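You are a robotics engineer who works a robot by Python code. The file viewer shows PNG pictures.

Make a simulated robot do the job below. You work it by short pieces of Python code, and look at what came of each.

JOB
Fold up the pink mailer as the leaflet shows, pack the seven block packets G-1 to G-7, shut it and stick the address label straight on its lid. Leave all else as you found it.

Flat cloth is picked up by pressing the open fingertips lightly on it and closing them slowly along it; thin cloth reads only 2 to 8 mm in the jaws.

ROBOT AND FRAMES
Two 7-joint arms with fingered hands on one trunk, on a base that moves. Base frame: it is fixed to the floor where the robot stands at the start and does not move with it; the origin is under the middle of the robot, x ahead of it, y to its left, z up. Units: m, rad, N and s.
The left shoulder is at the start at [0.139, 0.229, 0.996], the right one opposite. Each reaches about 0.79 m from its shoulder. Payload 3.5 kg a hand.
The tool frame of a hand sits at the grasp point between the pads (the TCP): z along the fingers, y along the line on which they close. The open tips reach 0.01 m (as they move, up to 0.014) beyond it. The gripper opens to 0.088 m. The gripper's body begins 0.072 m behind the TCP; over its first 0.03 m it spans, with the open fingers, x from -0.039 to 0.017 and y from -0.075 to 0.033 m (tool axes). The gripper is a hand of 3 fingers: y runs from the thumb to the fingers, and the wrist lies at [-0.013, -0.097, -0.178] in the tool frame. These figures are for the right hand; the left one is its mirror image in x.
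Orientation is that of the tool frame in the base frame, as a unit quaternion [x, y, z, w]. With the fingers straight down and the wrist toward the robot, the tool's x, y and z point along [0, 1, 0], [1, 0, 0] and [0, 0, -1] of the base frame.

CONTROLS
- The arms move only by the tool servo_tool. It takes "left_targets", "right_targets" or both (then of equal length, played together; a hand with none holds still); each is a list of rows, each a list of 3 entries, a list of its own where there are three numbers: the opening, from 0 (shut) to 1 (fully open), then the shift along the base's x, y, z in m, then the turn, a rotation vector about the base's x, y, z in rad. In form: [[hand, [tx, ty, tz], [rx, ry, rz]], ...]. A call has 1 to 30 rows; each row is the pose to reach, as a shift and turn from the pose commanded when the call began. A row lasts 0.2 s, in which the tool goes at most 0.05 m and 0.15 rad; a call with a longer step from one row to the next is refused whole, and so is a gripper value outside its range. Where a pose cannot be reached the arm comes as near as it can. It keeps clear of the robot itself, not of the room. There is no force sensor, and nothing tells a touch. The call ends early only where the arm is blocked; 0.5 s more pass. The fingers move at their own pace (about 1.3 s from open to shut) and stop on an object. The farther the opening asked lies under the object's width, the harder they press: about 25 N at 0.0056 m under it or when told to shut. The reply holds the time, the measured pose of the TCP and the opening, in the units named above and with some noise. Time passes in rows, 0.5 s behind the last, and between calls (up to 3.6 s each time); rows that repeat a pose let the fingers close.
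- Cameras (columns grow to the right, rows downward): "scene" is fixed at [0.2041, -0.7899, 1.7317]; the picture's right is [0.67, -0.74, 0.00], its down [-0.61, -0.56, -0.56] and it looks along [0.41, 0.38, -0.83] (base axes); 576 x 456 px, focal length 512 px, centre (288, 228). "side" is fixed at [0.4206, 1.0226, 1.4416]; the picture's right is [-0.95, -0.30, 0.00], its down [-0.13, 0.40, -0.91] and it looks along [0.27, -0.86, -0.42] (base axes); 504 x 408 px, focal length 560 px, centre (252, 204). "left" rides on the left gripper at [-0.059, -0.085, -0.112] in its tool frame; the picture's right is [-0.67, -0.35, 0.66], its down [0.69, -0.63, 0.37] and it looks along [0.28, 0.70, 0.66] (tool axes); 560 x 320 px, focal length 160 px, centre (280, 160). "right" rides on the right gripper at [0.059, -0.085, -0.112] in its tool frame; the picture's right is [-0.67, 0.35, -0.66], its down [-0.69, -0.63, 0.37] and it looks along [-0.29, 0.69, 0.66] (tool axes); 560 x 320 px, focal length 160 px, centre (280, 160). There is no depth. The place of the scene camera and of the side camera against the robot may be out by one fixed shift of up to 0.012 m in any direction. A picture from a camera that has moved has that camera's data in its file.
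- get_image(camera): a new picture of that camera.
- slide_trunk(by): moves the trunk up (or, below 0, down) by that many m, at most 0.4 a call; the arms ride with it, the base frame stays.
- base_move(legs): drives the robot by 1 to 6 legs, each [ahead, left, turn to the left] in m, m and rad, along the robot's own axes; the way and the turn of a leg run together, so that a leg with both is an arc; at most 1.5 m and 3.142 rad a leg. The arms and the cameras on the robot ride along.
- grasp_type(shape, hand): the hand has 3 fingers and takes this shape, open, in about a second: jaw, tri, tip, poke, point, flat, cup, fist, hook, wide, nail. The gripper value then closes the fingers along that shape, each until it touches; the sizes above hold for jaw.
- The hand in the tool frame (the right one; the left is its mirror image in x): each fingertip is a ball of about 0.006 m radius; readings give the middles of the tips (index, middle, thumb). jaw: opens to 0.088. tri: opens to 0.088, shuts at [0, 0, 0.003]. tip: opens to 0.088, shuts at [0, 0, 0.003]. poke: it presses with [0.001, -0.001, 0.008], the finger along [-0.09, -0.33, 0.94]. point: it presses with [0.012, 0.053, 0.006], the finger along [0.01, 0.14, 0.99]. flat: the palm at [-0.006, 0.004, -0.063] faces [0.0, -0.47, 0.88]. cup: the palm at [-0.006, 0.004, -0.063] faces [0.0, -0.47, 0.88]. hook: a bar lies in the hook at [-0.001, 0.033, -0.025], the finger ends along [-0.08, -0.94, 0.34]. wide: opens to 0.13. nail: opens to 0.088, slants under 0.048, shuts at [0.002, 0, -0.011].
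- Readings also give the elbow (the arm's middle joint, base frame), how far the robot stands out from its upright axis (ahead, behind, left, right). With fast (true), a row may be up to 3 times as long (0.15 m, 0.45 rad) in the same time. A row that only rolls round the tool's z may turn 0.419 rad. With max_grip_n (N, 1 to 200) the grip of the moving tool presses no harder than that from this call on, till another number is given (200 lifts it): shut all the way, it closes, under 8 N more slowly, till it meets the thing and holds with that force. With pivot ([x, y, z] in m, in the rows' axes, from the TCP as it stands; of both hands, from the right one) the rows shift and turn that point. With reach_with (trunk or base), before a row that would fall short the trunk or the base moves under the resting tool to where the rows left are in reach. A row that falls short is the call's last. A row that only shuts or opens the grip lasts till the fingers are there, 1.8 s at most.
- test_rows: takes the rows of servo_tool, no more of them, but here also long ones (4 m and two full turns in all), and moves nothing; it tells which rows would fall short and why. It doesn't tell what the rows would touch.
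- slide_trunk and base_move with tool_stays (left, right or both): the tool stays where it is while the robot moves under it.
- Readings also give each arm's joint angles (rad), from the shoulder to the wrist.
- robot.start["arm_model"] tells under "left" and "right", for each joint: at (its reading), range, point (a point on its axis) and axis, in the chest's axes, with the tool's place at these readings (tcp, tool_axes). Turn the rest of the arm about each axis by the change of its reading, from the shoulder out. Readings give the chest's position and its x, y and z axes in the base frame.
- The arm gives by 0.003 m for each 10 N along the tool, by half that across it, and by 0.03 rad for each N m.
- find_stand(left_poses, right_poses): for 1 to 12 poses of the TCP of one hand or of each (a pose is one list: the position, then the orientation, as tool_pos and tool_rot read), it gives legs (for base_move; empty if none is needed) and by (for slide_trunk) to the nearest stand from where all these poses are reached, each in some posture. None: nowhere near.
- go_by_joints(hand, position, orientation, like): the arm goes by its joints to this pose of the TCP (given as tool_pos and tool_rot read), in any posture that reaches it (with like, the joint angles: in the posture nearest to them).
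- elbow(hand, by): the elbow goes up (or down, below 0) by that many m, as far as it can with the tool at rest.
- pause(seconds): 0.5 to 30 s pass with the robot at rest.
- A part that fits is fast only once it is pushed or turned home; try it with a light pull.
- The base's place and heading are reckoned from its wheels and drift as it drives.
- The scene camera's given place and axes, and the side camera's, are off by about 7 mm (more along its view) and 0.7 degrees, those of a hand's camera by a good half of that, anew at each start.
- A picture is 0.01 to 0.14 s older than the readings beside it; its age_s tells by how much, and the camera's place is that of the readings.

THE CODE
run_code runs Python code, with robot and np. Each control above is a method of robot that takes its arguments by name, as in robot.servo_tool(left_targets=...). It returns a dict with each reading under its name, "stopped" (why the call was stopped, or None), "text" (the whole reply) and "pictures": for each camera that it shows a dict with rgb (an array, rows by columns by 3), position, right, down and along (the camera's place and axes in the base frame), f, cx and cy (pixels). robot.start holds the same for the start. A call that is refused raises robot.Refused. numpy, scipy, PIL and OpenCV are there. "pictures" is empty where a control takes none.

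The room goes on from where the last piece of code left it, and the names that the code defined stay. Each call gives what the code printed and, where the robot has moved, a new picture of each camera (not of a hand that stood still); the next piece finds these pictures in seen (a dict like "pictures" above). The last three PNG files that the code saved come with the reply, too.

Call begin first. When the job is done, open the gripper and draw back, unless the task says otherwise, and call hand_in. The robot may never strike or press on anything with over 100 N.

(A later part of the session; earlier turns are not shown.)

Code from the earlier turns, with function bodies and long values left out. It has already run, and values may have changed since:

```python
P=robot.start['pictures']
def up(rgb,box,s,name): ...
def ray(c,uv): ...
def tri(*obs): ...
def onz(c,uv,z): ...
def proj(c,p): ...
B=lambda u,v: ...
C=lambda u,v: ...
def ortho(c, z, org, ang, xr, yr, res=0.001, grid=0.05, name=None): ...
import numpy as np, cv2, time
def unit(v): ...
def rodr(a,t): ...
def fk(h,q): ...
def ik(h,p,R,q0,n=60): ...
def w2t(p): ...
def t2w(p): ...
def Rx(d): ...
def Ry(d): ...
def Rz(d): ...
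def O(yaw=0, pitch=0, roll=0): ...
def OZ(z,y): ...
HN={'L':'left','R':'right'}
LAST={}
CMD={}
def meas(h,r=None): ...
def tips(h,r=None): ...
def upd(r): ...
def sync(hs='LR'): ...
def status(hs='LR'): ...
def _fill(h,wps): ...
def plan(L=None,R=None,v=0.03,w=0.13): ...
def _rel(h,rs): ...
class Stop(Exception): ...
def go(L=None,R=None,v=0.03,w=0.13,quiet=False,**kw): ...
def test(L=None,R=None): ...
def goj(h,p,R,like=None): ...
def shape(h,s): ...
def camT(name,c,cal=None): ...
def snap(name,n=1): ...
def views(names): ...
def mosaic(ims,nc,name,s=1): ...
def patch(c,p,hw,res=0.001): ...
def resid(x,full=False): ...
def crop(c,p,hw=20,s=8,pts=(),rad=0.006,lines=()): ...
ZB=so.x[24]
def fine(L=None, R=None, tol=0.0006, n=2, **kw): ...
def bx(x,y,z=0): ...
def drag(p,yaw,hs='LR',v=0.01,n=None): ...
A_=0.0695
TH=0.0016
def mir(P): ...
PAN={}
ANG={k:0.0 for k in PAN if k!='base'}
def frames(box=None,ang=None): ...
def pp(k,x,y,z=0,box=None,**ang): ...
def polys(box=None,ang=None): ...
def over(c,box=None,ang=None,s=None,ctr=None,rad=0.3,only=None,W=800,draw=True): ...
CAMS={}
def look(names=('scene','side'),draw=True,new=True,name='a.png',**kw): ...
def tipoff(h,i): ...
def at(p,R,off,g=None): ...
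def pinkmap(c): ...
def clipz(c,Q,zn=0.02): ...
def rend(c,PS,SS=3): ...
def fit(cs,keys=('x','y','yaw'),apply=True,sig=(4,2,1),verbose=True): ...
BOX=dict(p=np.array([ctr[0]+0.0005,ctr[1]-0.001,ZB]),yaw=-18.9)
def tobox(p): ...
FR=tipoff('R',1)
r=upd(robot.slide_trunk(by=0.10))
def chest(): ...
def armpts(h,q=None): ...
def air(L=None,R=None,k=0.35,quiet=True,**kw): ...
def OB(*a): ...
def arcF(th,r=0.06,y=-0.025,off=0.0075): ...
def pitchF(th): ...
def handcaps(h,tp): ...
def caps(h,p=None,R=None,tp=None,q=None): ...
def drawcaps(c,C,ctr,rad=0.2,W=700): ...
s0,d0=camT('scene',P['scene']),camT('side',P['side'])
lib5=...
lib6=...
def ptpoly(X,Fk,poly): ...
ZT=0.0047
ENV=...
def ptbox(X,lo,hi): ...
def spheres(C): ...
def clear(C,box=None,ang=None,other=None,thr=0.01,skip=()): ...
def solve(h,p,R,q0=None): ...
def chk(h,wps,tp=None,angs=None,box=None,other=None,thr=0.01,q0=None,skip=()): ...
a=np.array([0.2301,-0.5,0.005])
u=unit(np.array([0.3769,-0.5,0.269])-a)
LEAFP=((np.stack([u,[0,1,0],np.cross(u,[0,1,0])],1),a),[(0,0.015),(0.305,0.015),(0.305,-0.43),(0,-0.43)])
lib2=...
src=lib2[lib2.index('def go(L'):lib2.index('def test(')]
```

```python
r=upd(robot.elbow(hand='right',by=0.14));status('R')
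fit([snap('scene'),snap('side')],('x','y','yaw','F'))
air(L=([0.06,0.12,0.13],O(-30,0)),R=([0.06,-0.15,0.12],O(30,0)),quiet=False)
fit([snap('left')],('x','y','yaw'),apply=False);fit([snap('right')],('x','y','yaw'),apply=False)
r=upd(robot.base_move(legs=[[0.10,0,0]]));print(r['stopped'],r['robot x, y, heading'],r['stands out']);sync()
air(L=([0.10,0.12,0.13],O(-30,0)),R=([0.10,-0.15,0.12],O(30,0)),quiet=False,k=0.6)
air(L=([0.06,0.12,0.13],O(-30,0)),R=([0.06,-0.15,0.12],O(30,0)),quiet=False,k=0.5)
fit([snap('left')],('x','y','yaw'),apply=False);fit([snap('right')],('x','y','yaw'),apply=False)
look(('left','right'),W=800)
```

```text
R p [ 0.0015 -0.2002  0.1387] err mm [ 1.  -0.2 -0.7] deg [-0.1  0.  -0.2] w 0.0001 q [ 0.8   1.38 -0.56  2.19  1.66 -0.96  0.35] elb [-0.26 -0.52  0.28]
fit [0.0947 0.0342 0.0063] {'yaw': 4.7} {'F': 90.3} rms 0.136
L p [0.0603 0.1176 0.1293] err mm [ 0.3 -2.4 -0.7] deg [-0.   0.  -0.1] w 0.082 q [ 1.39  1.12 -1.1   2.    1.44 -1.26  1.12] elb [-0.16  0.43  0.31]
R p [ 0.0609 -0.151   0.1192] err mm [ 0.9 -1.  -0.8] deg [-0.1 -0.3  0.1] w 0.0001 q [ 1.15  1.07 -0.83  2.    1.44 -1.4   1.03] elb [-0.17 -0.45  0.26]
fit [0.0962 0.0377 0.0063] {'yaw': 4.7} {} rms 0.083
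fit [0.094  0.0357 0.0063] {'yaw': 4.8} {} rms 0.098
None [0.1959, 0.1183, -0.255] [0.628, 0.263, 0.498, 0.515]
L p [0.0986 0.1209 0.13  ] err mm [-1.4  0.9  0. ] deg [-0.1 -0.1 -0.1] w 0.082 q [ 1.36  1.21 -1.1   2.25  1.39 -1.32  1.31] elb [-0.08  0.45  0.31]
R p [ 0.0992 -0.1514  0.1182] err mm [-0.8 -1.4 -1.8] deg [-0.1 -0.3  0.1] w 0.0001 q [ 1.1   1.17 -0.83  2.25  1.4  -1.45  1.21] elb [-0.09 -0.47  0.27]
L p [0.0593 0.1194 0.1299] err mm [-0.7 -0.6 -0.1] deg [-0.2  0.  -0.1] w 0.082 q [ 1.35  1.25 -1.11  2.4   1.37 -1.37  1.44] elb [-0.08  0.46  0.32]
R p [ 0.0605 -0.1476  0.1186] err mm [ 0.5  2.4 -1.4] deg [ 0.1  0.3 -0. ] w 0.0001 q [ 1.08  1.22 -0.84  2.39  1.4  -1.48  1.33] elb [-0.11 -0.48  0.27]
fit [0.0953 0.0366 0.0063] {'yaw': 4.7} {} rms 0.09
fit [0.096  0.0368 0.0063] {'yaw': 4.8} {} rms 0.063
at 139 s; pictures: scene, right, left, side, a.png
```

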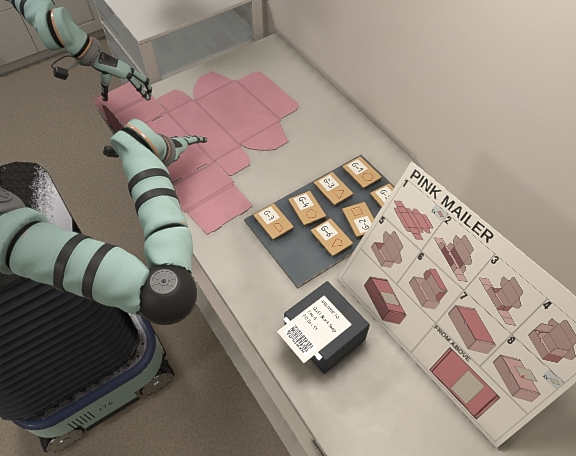

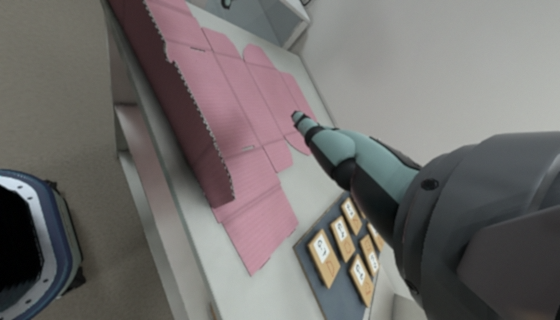

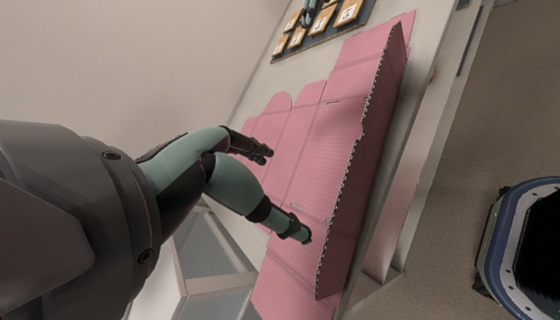

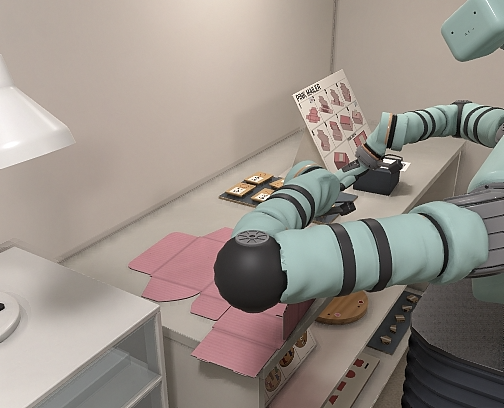

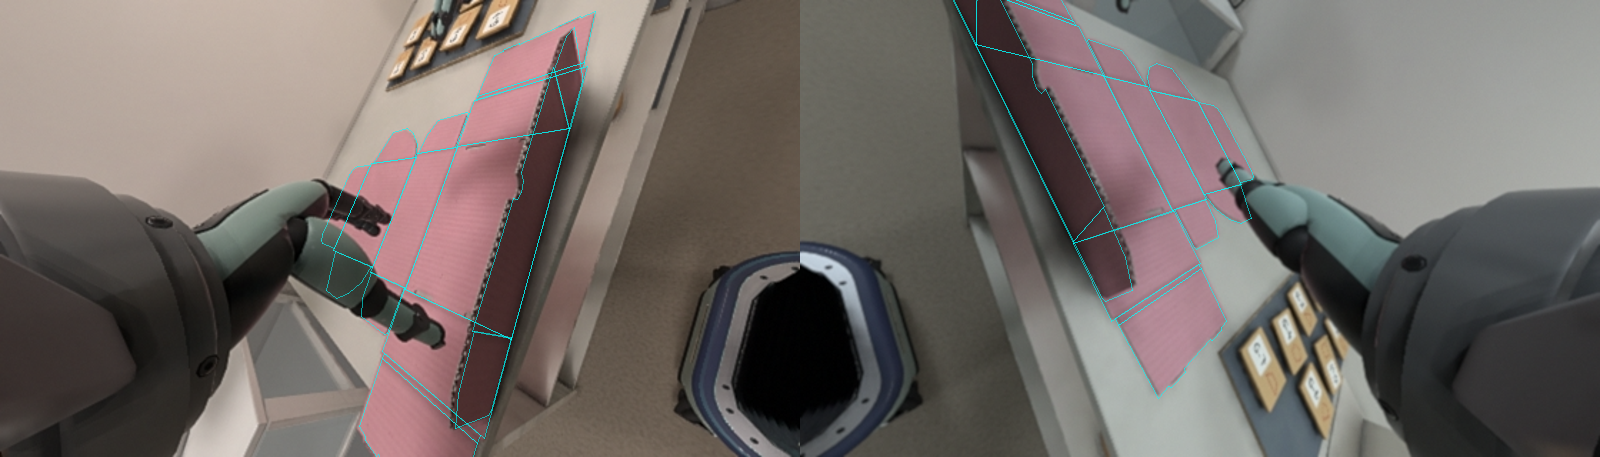

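```python
BOX['p'][:2]=[0.0953,0.0355]
pL=bx(-A_-0.0008,-0.075,0.060);RLp=OB(0,0)
def rolled(a,dz=0):
    D=Rz(BOX['yaw'])@Rx(-a)@Rz(-BOX['yaw']);c=bx(0,0.12,0)
    b=dict(BOX);b['p']=c+D@(BOX['p']-c)+[0,0,dz];b['roll']=-a
    return (c+D@(pL-c)+[0,0,dz],D@RLp),b
JT={'L':[[-0.005,0.02,0.002],[0.0095,0.02,0.003],[0,-0.02,0.002]],'R':[[0.005,0.02,0.002],[-0.0095,0.02,0.003],[0,-0.02,0.002]]}
qL=chk('L',[(pL+[0,0,0.05],RLp),(pL,RLp),rolled(11)[0]],JT['L'])
w,b=rolled(11);OL=caps('L',w[0],w[1],JT['L'],qL)
RW=OB(78,6)
W=[at(bx(0.20,-0.22,0.07),RW,FR),at(bx(0.195,-0.2,0.016),RW,FR),at(bx(0.215,-0.10,0.010),RW,FR)]
qR=chk('R',W,box=b,other=OL,thr=0.025)
test(L=[(pL+[0,0,0.05],RLp),(pL,RLp),w],R=W);
```

```text
0  [ 1.8  0.5 -1.4  2.1  1.7 -2.2  2.8] 
1  [ 1.6  0.4 -1.5  2.   1.6 -2.2  2.8] 
2  [ 1.6  0.6 -1.4  2.2  1.5 -2.1  2.8] 
0 IKerr 6 [ 1.4  0.6 -0.8  0.3  2.5 -1.7 -1.1] 
1 IKerr 9 [ 1.3  0.6 -0.9  0.3  2.5 -1.6 -1.2] table/tip1 11, mat/thb 24
2 IKerr 16 [ 1.5  0.3 -1.2  0.1  2.7 -1.5 -1.2] lid/tip0 16, eBR/tip2 19, IR/cam 23, WR/f0 -7, table/tip1 5
right hand would fall short: row 1, 2, 3 (row 1: the arm is stretched; short by 0.004 m and 0.017 rad; the last pose is in reach with the trunk moved by -0.1 m; with reach_with the robot looks for a place from which the rows are in reach)
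left fingertips at the last pose, as now bent (base frame): [[0.628, -0.021, 0.876], [0.631, -0.008, 0.873], [0.531, 0.0, 0.877]]
right fingertips at the last pose, as now bent (base frame): [[0.834, -0.097, 0.796], [0.854, -0.096, 0.792], [0.798, -0.121, 0.811]]
at 142 s; pictures: scene, side
```

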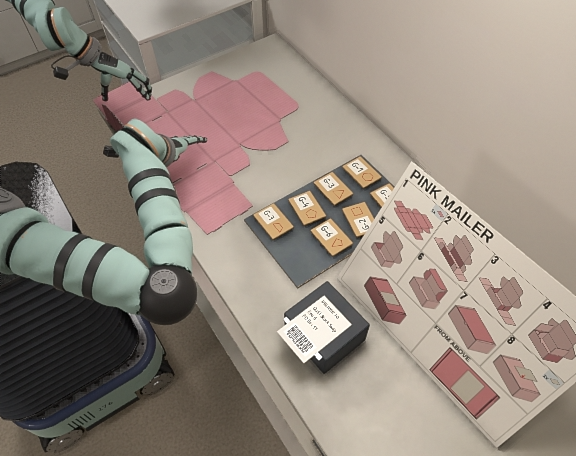

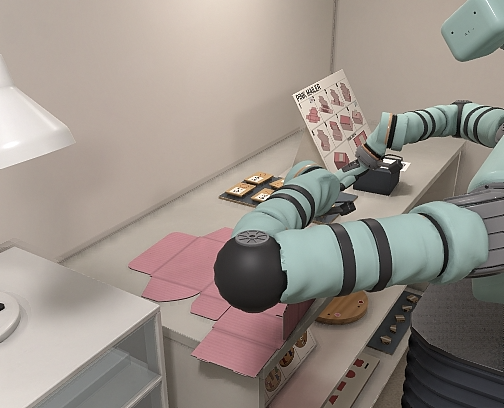

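```python
air(L=([0.06,0.10,0.18],O(-20,0)),R=([0.12,-0.2,0.17],O(50,0)))
r=upd(robot.slide_trunk(by=-0.05));sync();print(armpts('R')[1])
air(L=(pL+[0,0,0.06],RLp,0.45),k=0.6,quiet=False)
air(L=(pL+[0,0,0.035],RLp,0.45),k=0.5,quiet=False)
air(L=(pL,RLp,0.45),v=0.012,quiet=False)
print(tobox(tips('L')))
look(('left','right'),W=800)
```

```text
[-0.2619 -0.2406  0.26  ]
L p [ 0.0298 -0.0449  0.1251] err mm [-1.6  0.1 -1.2] deg [-0.2 -0.4  0.3] w 0.0388 q [ 2.2   0.55 -1.49  2.17  1.92 -1.98  2.85] elb [0.02 0.22 0.39]
L p [ 0.0308 -0.0459  0.1001] err mm [-0.6 -0.9 -1.2] deg [ 0.1 -0.2 -0.1] w 0.0392 q [ 2.12  0.52 -1.52  2.17  1.85 -1.99  2.87] elb [0.03 0.21 0.37]
L p [ 0.0325 -0.0462  0.0662] err mm [ 1.1 -1.2 -0.1] deg [-0.1  0.2 -0.1] w 0.0392 q [ 2.05  0.48 -1.58  2.16  1.74 -1.97  2.89] elb [0.04 0.21 0.34]
[[-0.0436 -0.0815  0.057 ]
 [-0.0438 -0.0671  0.0569]
 [-0.0954 -0.0754  0.0577]]
at 150 s; pictures: scene, right, left, side, a.png
```

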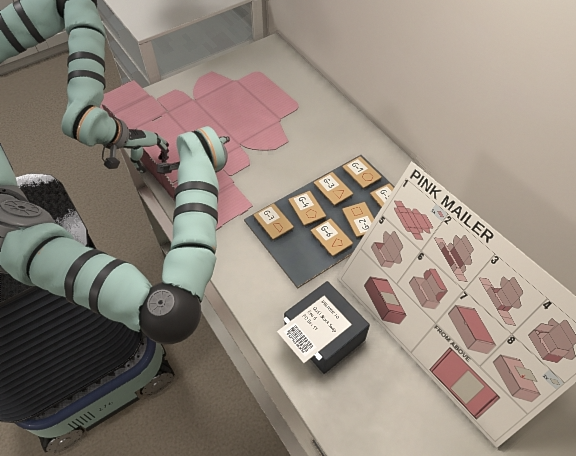

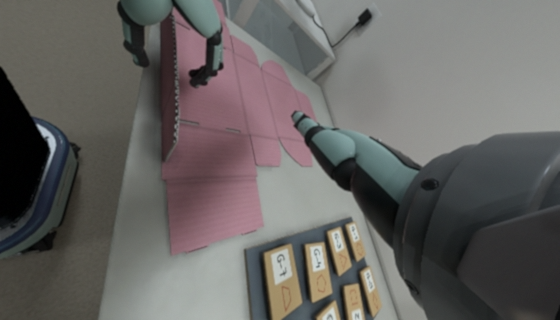

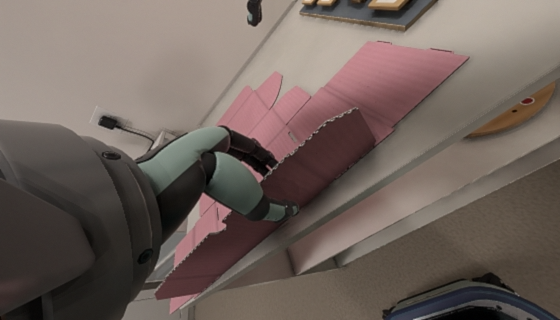

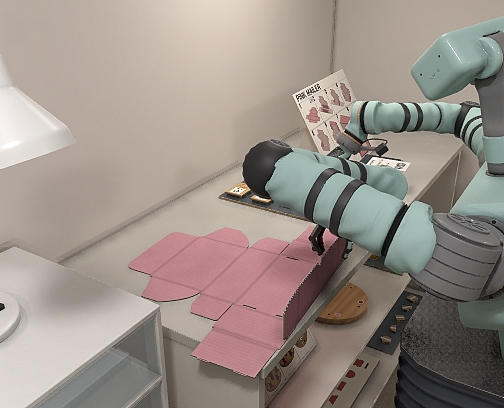

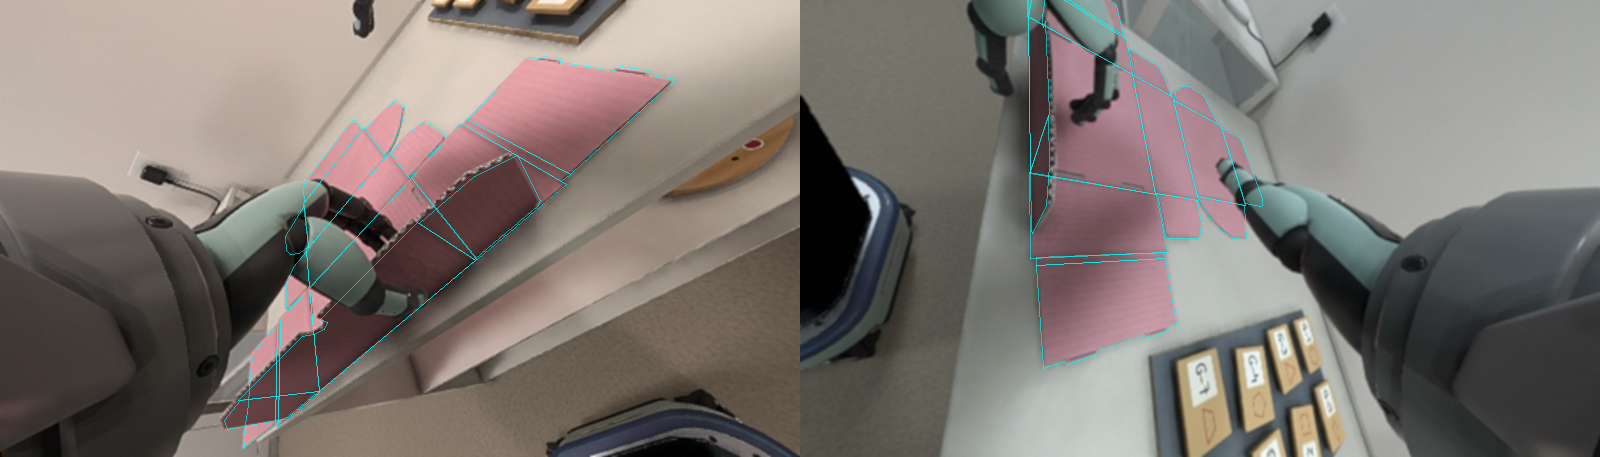

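```python
go(L=(None,None,0.0),max_grip_n=15)
print(LAST['left_fingertips'])
drag((0.086,0.038),1.5,hs='L',v=0.004)
fit([snap('scene'),snap('side'),snap('right')],('x','y','yaw','F'))
pL=CMD['L'][0].copy();RLp=CMD['L'][1].copy()
go(L=[rolled(a)[0] for a in (2,4,6,8,10,12)])
B_flat=dict(BOX)
w,b=rolled(12)
look(('scene','side','right'),box=b)
```

```text
L p [ 0.0328 -0.0463  0.0665] err mm [ 1.1 -0.9  0.2] deg [-0.1 -0.  -0.1] w 0.0 q [ 2.05  0.48 -1.57  2.16  1.74 -1.97  2.88] elb [0.04 0.21 0.34]
[[-0.0021, 0.0032, 0.0031], [0.009, 0.0038, 0.0022], [0.0012, -0.0077, 0.0029]]
L p [ 0.0189 -0.0406  0.0673] err mm [ 0.8 -1.3  1. ] deg [-0.1 -0.1  0.3] w 0.0 q [ 2.06  0.5  -1.58  2.22  1.73 -1.97  2.89] elb [0.04 0.22 0.34]
fit [0.0862 0.0419 0.0063] {'yaw': 2.8} {'F': 90.3} rms 0.153
L p [ 0.0182 -0.0237  0.1063] err mm [ 0.9 -1.2  0.3] deg [0.2 0.3 0.2] w 0.0 q [ 2.    0.71 -1.44  2.4   1.64 -1.9   2.89] elb [0.03 0.28 0.34]
at 155 s; pictures: scene, left, side, a.png
```

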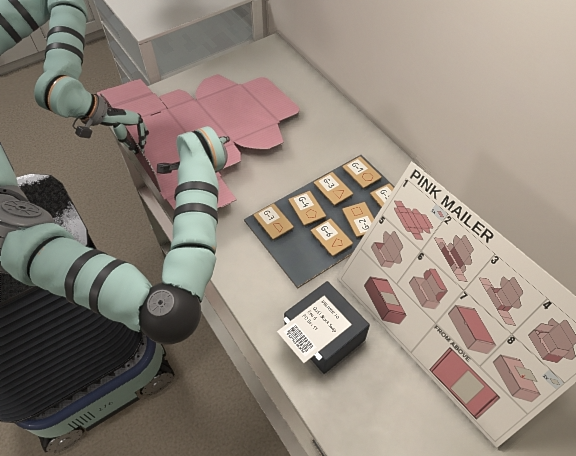

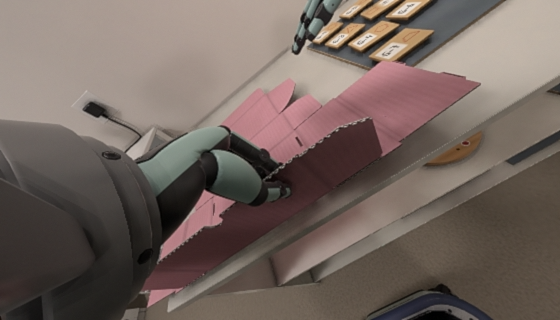

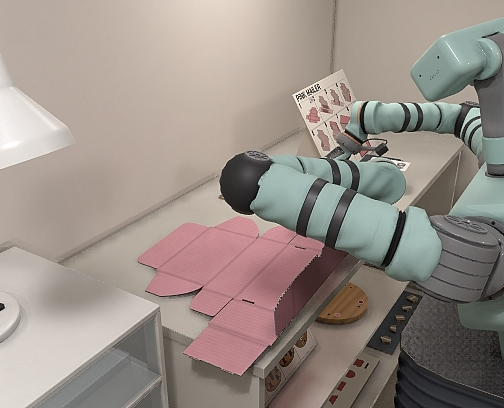

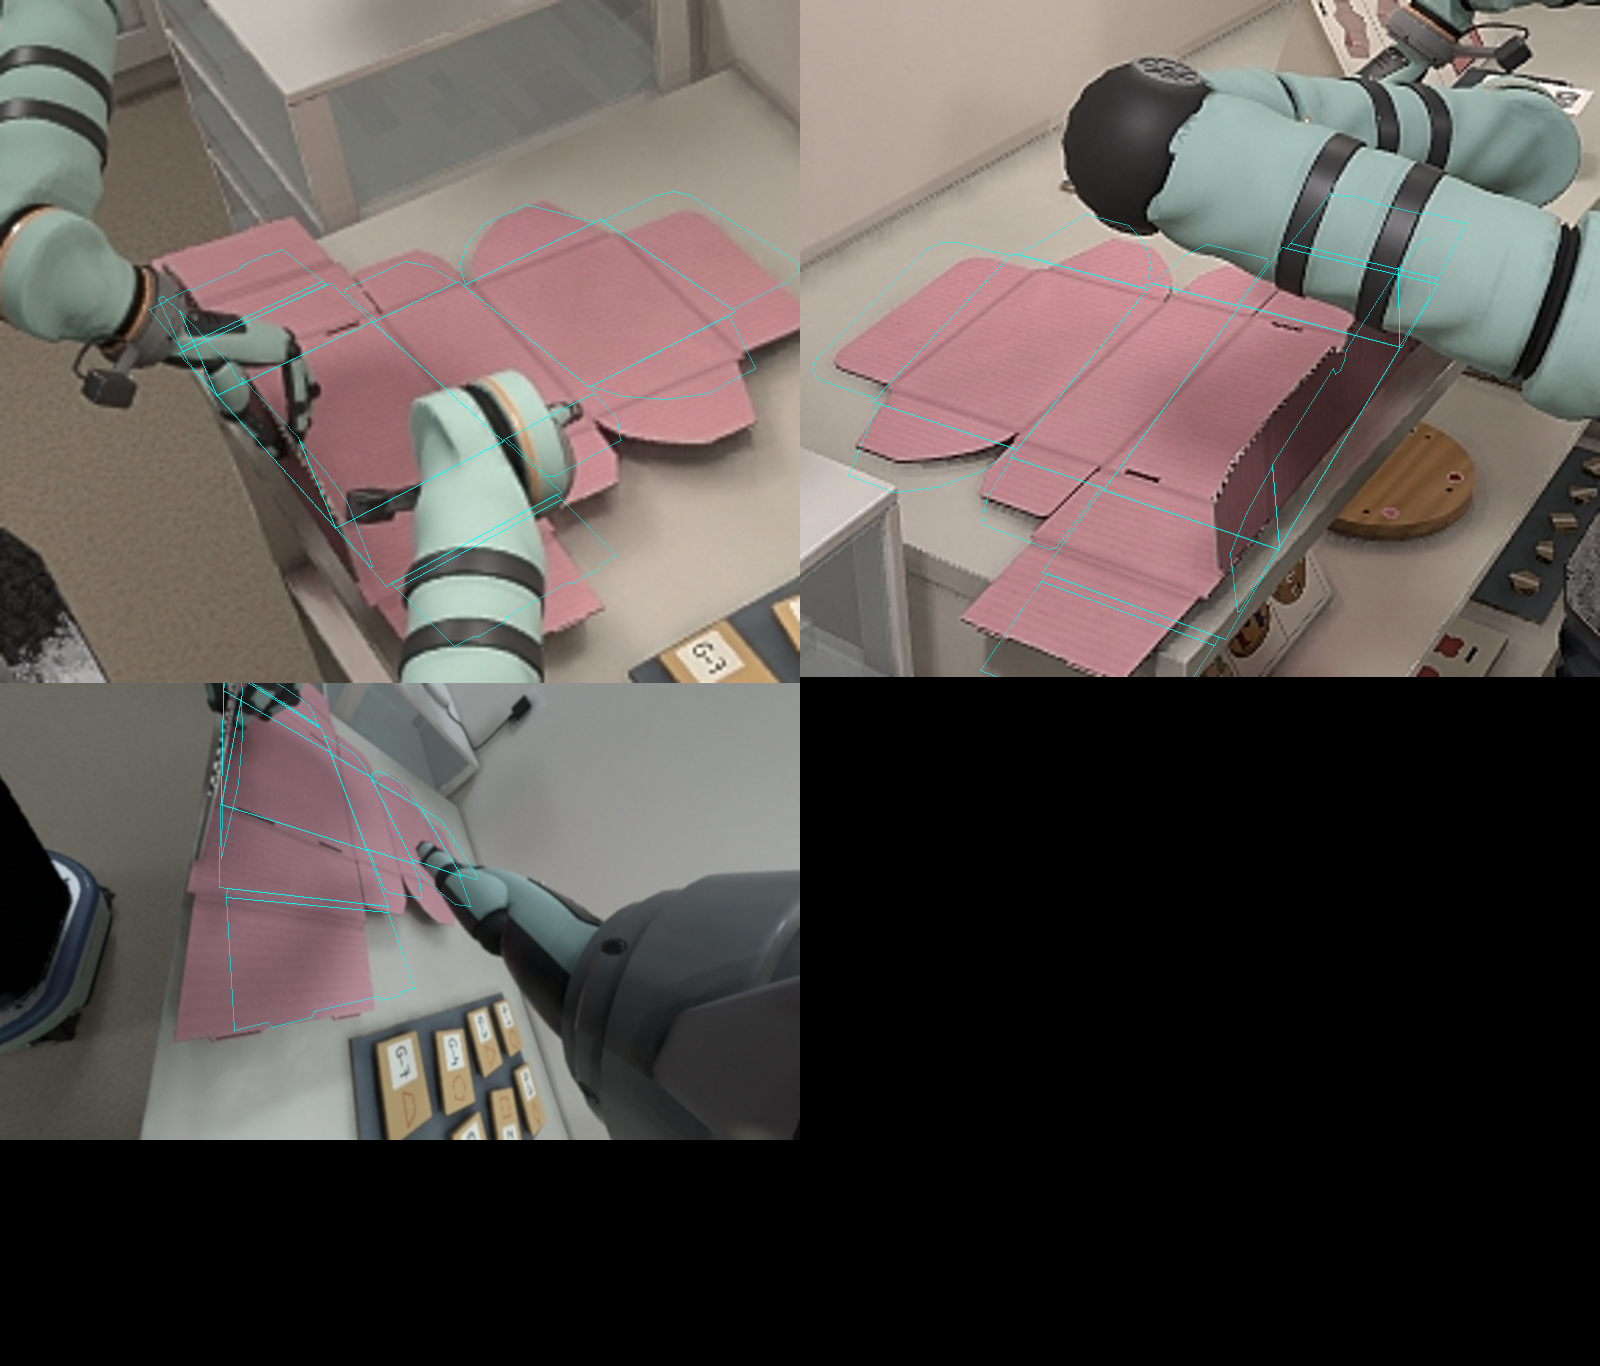

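```python
BOX=dict(b);BOX['roll']=-6;BOX['pitch']=4;BOX['p']=BOX['p']+[0,0.0,0.008]
cs=[CAMS['scene'],CAMS['side'],CAMS['right'],snap('left')]
fit(cs,('x','y','z','yaw','pitch','roll'),sig=(8,4,2))
fit(cs,('x','y','z','yaw','pitch','roll','B','lid','F','SL','SR'),sig=(3,1.5,1))
print(polys()['WR'],polys()['lid'],polys()['eBR'])
look(('scene','side'),new=False)
```

```text
fit [0.0857 0.0437 0.0357] {'yaw': -1.8, 'roll': -5.7, 'pitch': 3.8} {} rms 0.101
fit [0.0857 0.0434 0.0321] {'yaw': -2.0, 'roll': -5.6, 'pitch': 4.8} {'B': 4.9, 'lid': -3.8, 'F': 88.8, 'SL': 1.1, 'SR': 1.5} rms 0.143
[[ 0.2356 -0.0627  0.0362]
 [ 0.2448 -0.0919  0.0384]
 [ 0.2661 -0.1195  0.0396]
 [ 0.2915 -0.1373  0.0396]
 [ 0.3344 -0.1387  0.0368]
 [ 0.3633 -0.067   0.028 ]] [[ 0.2336 -0.0627  0.0363]
 [ 0.2391  0.1403  0.0164]
 [ 0.3747  0.1358  0.0076]
 [ 0.3693 -0.0672  0.0276]] [[ 0.1549 -0.069   0.0371]
 [ 0.1533 -0.1302  0.0431]
 [ 0.1567 -0.1338  0.0434]
 [ 0.2137 -0.1353  0.0435]
 [ 0.2263 -0.1113  0.0411]
 [ 0.2314 -0.0711  0.0372]]
at 155 s; pictures: a.png
```

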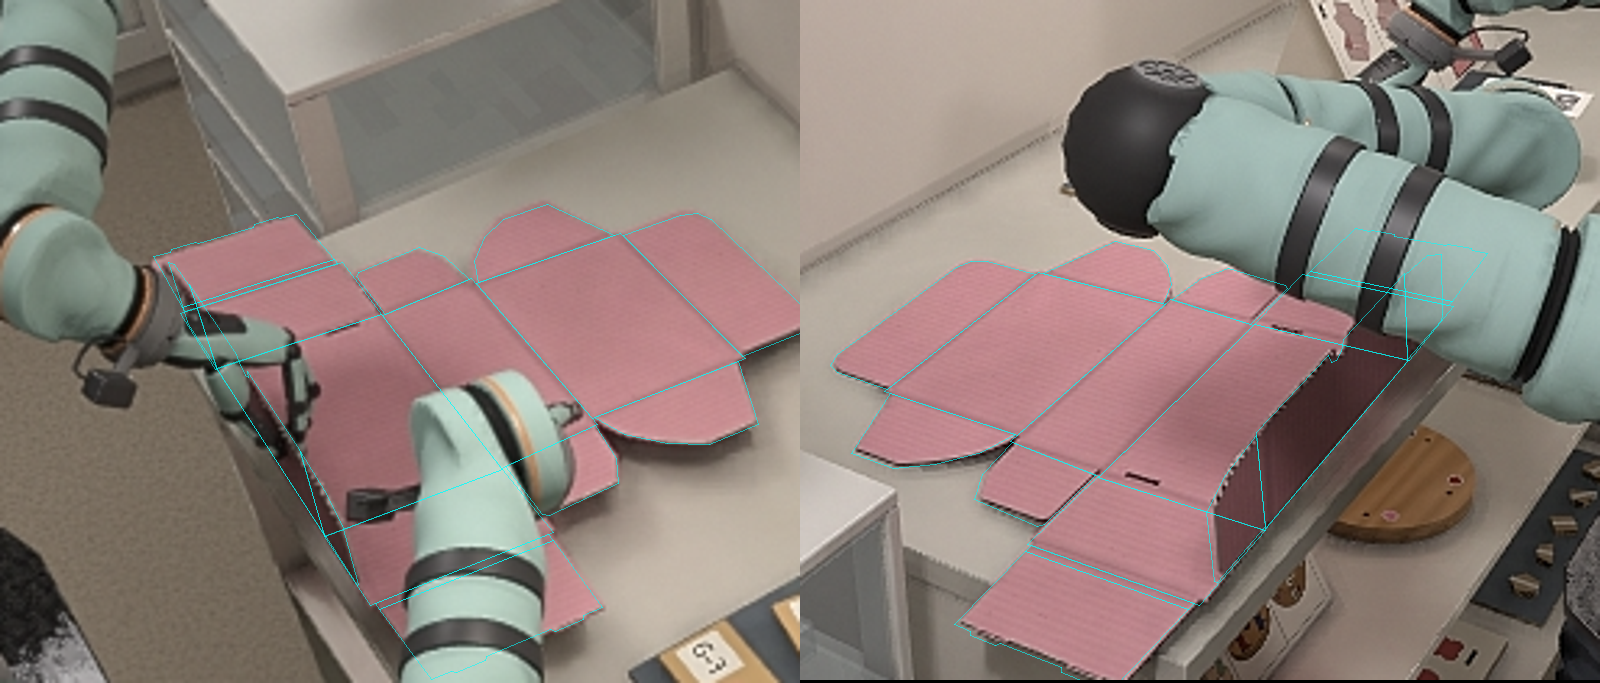

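```python
for k in ('B','lid','SL','SR'): ANG[k]=0
ANG['F']=90
fit(cs,('x','y','z','yaw','pitch','roll'),sig=(2,1))
OL=caps('L',q=LAST['left_joint angles'])
RW=O(72,9)
W=[at([0.265,-0.19,0.09],RW,FR),at([0.27,-0.175,0.019],RW,FR),at([0.285,-0.11,0.015],RW,FR),at([0.295,-0.055,0.015],RW,FR)]
qR=chk('R',W,other=OL,thr=0.025)
test(R=W);
```

```text
fit [0.0856 0.0437 0.0357] {'yaw': -1.8, 'roll': -5.7, 'pitch': 3.8} {} rms 0.148
0  [ 1.1  1.1 -0.6  1.4  2.4 -1.4 -0.6] 
1  [ 1.   1.  -0.7  1.3  2.2 -1.3 -0.7] table/tip1 7, mat/thb 5
2  [ 1.1  0.9 -0.7  1.3  2.1 -1.2 -0.6] eBR/tip2 13, WR/tip0 3, table/tip1 3
3  [ 1.2  0.8 -0.8  1.3  2.  -1.2 -0.5] B/tip2 8, lid/tip0 -2, eBR/tip2 5, IR/cam 18, WR/f1 -9, table/tip1 3
every row is in reach
right fingertips at the last pose, as now bent (base frame): [[0.809, -0.094, 0.793], [0.83, -0.097, 0.789], [0.769, -0.112, 0.805]]
at 155 s; pictures: scene, side
```

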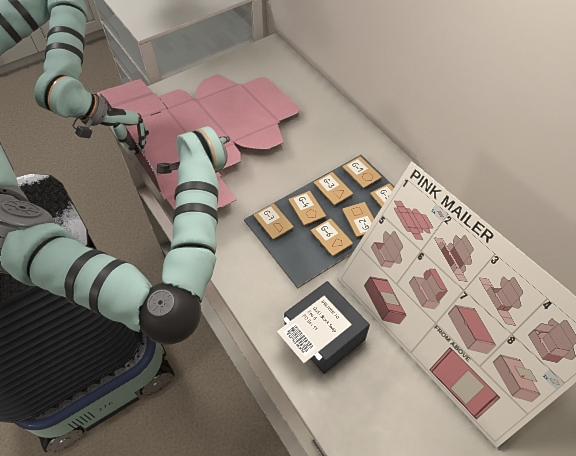

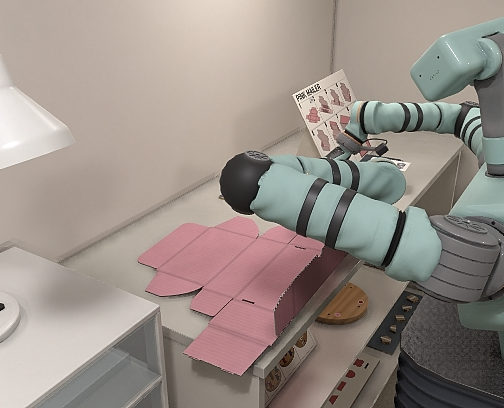

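```python
go(L=(CMD['L'][0]+[0,0.002,0.008],),quiet=True)
air(R=at([0.265,-0.18,0.09],RW,FR),k=0.6,quiet=False)
air(R=at([0.27,-0.165,0.024],RW,FR),k=0.5,quiet=False)
print(tips('R'))
go(R=[at([0.283,-0.115,0.017],RW,FR),at([0.295,-0.058,0.017],RW,FR)],v=0.012)
print(tips('R'))
look(('scene','side','right','left'),draw=False)
```

```text
R p [ 0.2288 -0.2582  0.0603] err mm [-1.4  0.2  0.2] deg [-0.2  0.2  0.2] w 0.0001 q [ 1.09  1.13 -0.6   1.42  2.31 -1.4  -0.53] elb [-0.07 -0.47  0.19]
R p [ 0.2354 -0.2454 -0.0091] err mm [ 0.3 -1.9 -3.2] deg [-0.1  0.3  0.1] w 0.0001 q [ 1.02  1.01 -0.62  1.34  2.2  -1.32 -0.63] elb [-0.07 -0.45  0.16]
[[ 0.2492 -0.169   0.0247]
 [ 0.2703 -0.167   0.0196]
 [ 0.2157 -0.1958  0.037 ]]
R p [ 0.2618 -0.1339 -0.0136] err mm [ 1.7  2.5 -0.7] deg [0.2 0.1 0. ] w 0.0001 q [ 1.17  0.79 -0.72  1.28  2.   -1.22 -0.49] elb [-0.02 -0.39  0.14]
[[ 0.2755 -0.0578  0.0208]
 [ 0.2966 -0.0557  0.0157]
 [ 0.242  -0.0846  0.0327]]
at 162 s; pictures: scene, right, left, side, a.png
```

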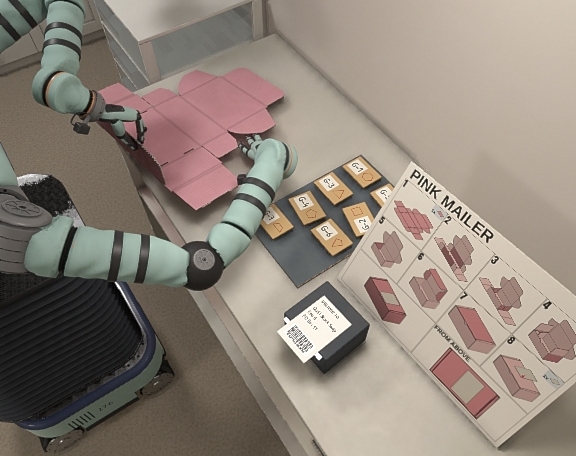

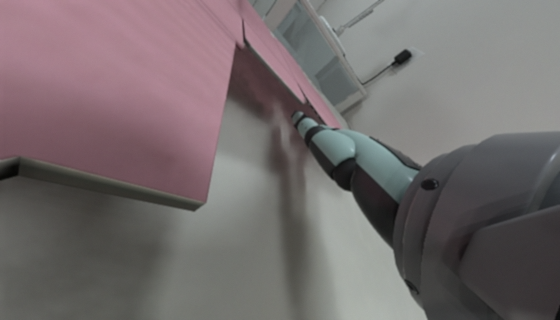

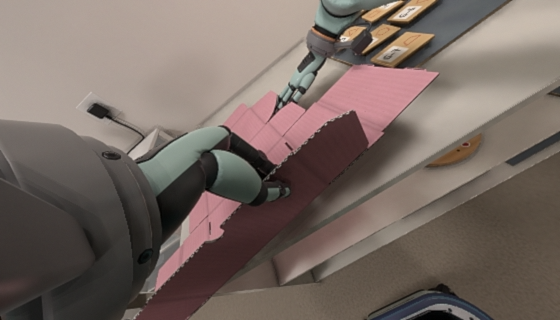

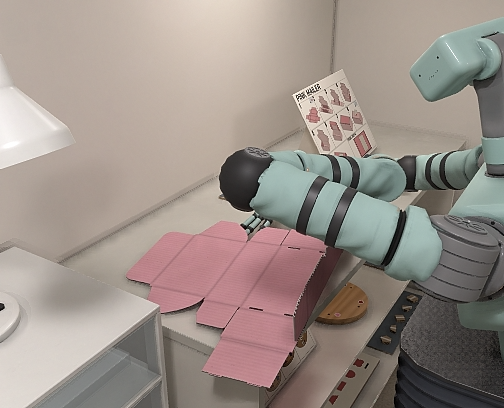

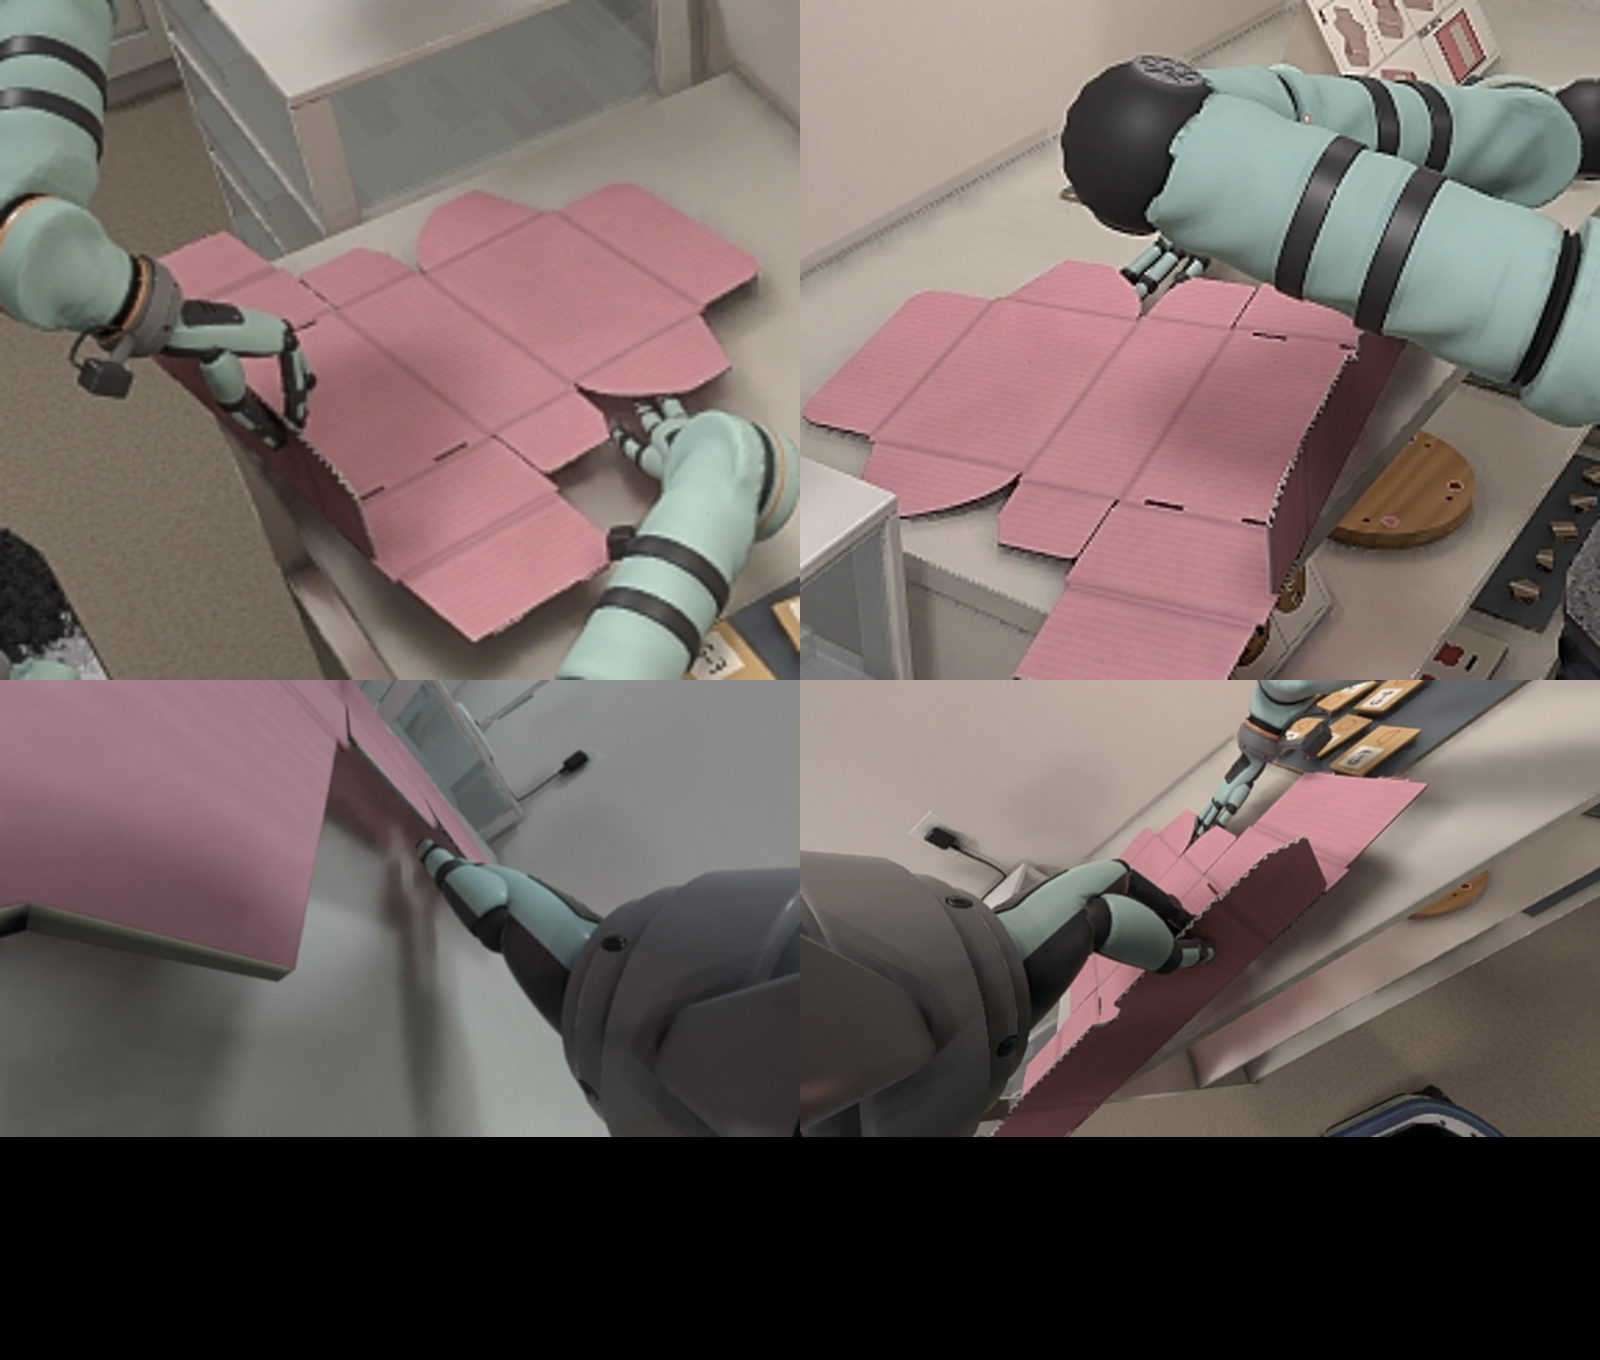

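```python
BOX['yaw']=9;BOX['p']=np.array([0.07,0.057,0.04]);BOX['roll']=-7
cs=[CAMS[k] for k in ('scene','side','right','left')]
fit(cs[:2],('x','y','z','yaw','pitch','roll'),sig=(8,4,2))
fit(cs,('x','y','z','yaw','pitch','roll','F'),sig=(2,1))
R0,t0=frames()['base'];print((tips('R')-t0)@R0,(tips('L')-t0)@R0);print(tips('L'),LAST['left_fingertips'])
look(('scene','side'),new=False)
```

```text
fit [0.0733 0.0528 0.0415] {'yaw': 7.7, 'roll': -6.3, 'pitch': 4.0} {} rms 0.113
fit [0.0749 0.0503 0.0419] {'yaw': 7.9, 'roll': -6.0, 'pitch': 4.5} {'F': 89.9} rms 0.228
[[ 0.1848 -0.1332 -0.0208]
 [ 0.2064 -0.1337 -0.0243]
 [ 0.1472 -0.156  -0.0141]] [[-0.0676 -0.0762  0.0586]
 [-0.0676 -0.0615  0.0592]
 [-0.0767 -0.0707  0.06  ]]
[[ 0.0229 -0.0273  0.1131]
 [ 0.0208 -0.0127  0.1122]
 [ 0.0131 -0.023   0.1147]] [[-0.0054, 0.0039, 0.004], [0.0091, 0.0023, 0.0018], [-0.0012, -0.0057, 0.0015]]
at 162 s; pictures: a.png
```

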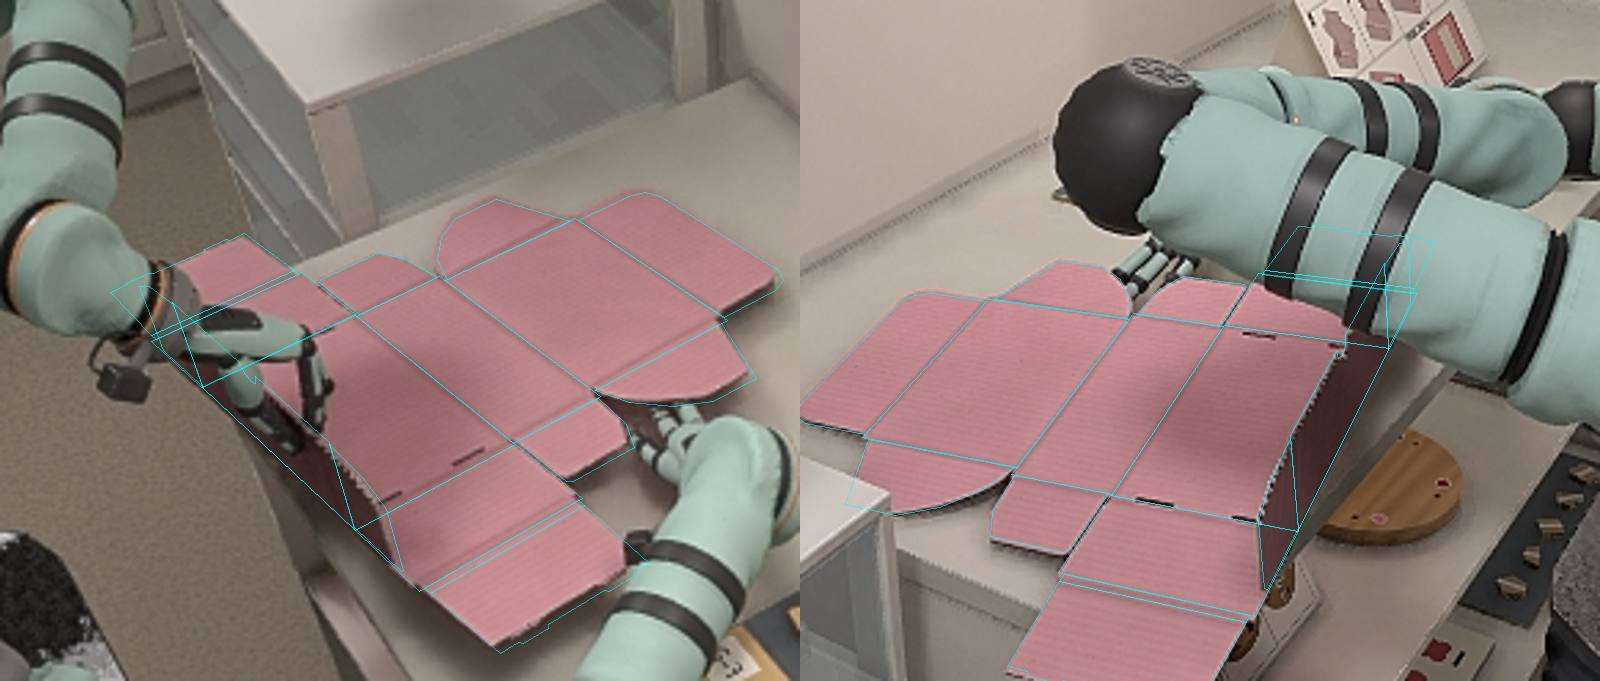

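```python
BT=dict(BOX);BOX=dict(B_flat)
go(L=[rolled(a)[0] for a in (10,8,6,4,2,0)])
BOX=dict(p=np.array([0.08,0.046,ZB]),yaw=7,pitch=0,roll=0);ANG['B']=12
cs=[snap(k) for k in ('scene','side','right','left')]
fit(cs[:2],('x','y','yaw','B'),sig=(6,3,1.5))
fit(cs[:2],('x','y','z','yaw','pitch','roll','B','WR','F'),sig=(2,1))
R0,t0=frames()['WR'];print((tips('R')-t0)@R0)
mosaic([over(c) for c in cs[:2]],2,'a.png')
```

```text
L p [ 0.0193 -0.0385  0.0668] err mm [1.2 0.7 0.5] deg [-0.2 -0.   0.1] w 0.0 q [ 2.06  0.5  -1.57  2.23  1.73 -1.97  2.89] elb [0.04 0.22 0.34]
fit [0.0757 0.0444 0.0063] {'yaw': 11.1, 'pitch': 0.0, 'roll': 0.0} {'B': 11.7} rms 0.24
fit [0.0719 0.0464 0.0201] {'yaw': 10.7, 'pitch': -5.3, 'roll': -0.8} {'B': 1.3, 'WR': -1.2, 'F': 89.9} rms 0.134
[[ 0.1792 -0.1407 -0.0203]
 [ 0.1996 -0.1426 -0.0277]
 [ 0.1446 -0.1614 -0.004 ]]
at 163 s; pictures: scene, left, side, a.png
```

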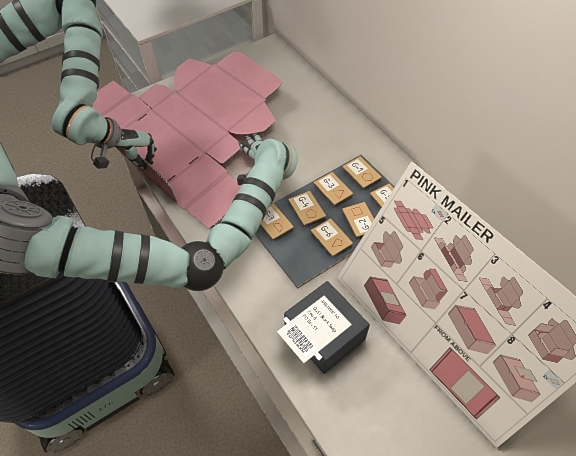

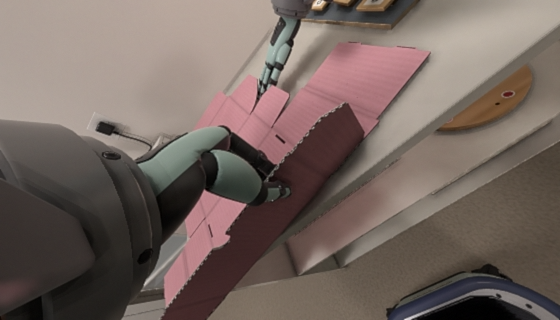

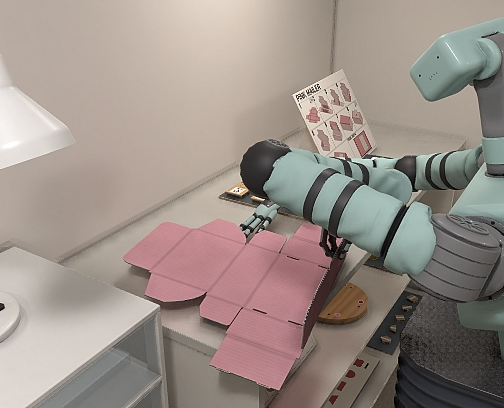

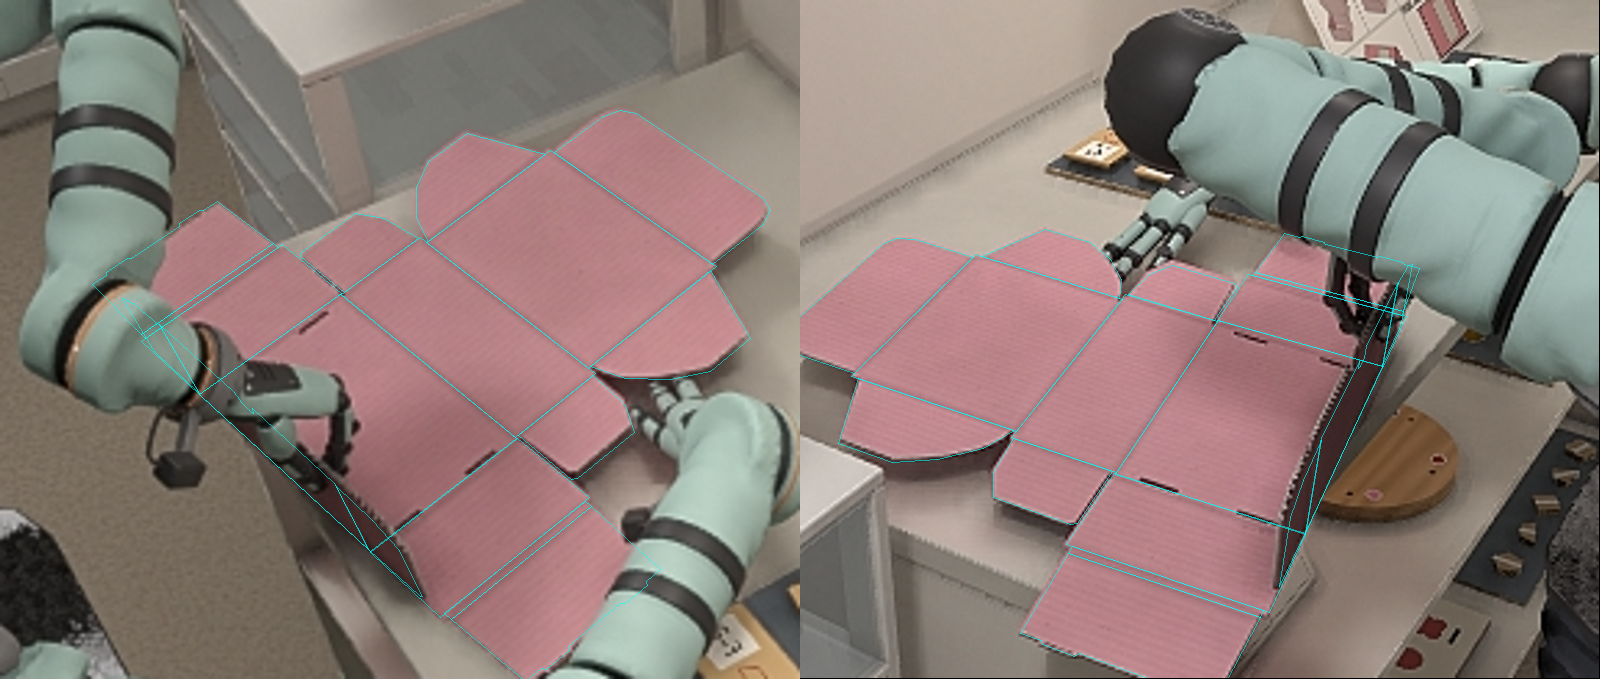

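```python
go(L=(None,None,0.4),quiet=True)
go(L=(CMD['L'][0]+[0,0,0.05],),v=0.015,quiet=True)
cs=[snap(k) for k in ('scene','side')]
ANG['WR']=0;ANG['B']=0
fit(cs,('x','y','z','yaw','pitch','roll'),sig=(5,2,1))
RH=OB(-45,0)
air(L=(bx(0.003,-0.005,0.085),RH,1.0),quiet=False)
air(L=(bx(0.003,-0.005,0.035),RH,1.0),quiet=False)
cs=[snap(k) for k in ('scene','side','left')]
fit(cs,('x','y','z','yaw','pitch','roll'),sig=(2,1))
mosaic([over(c) for c in cs[:2]],2,'a.png')
```

```text
fit [0.0772 0.0569 0.0078] {'yaw': 15.2, 'pitch': -0.6, 'roll': 0.6} {} rms 0.207
L p [0.08   0.0545 0.0917] err mm [-1.4  1.7 -1.1] deg [0.3 0.2 0.4] w 0.0864 q [ 1.63  1.05 -1.2   2.34  1.45 -1.55  1.67] elb [-0.01  0.4   0.28]
L p [0.0812 0.0513 0.0429] err mm [-0.2 -1.5  0.1] deg [ 0.2 -0.1 -0.2] w 0.0862 q [ 1.51  1.   -1.25  2.32  1.26 -1.51  1.66] elb [-0.01  0.4   0.24]
fit [0.0778 0.0567 0.0079] {'yaw': 15.6, 'pitch': 0.2, 'roll': 0.6} {} rms 0.162
at 170 s; pictures: scene, left, side, a.png
```

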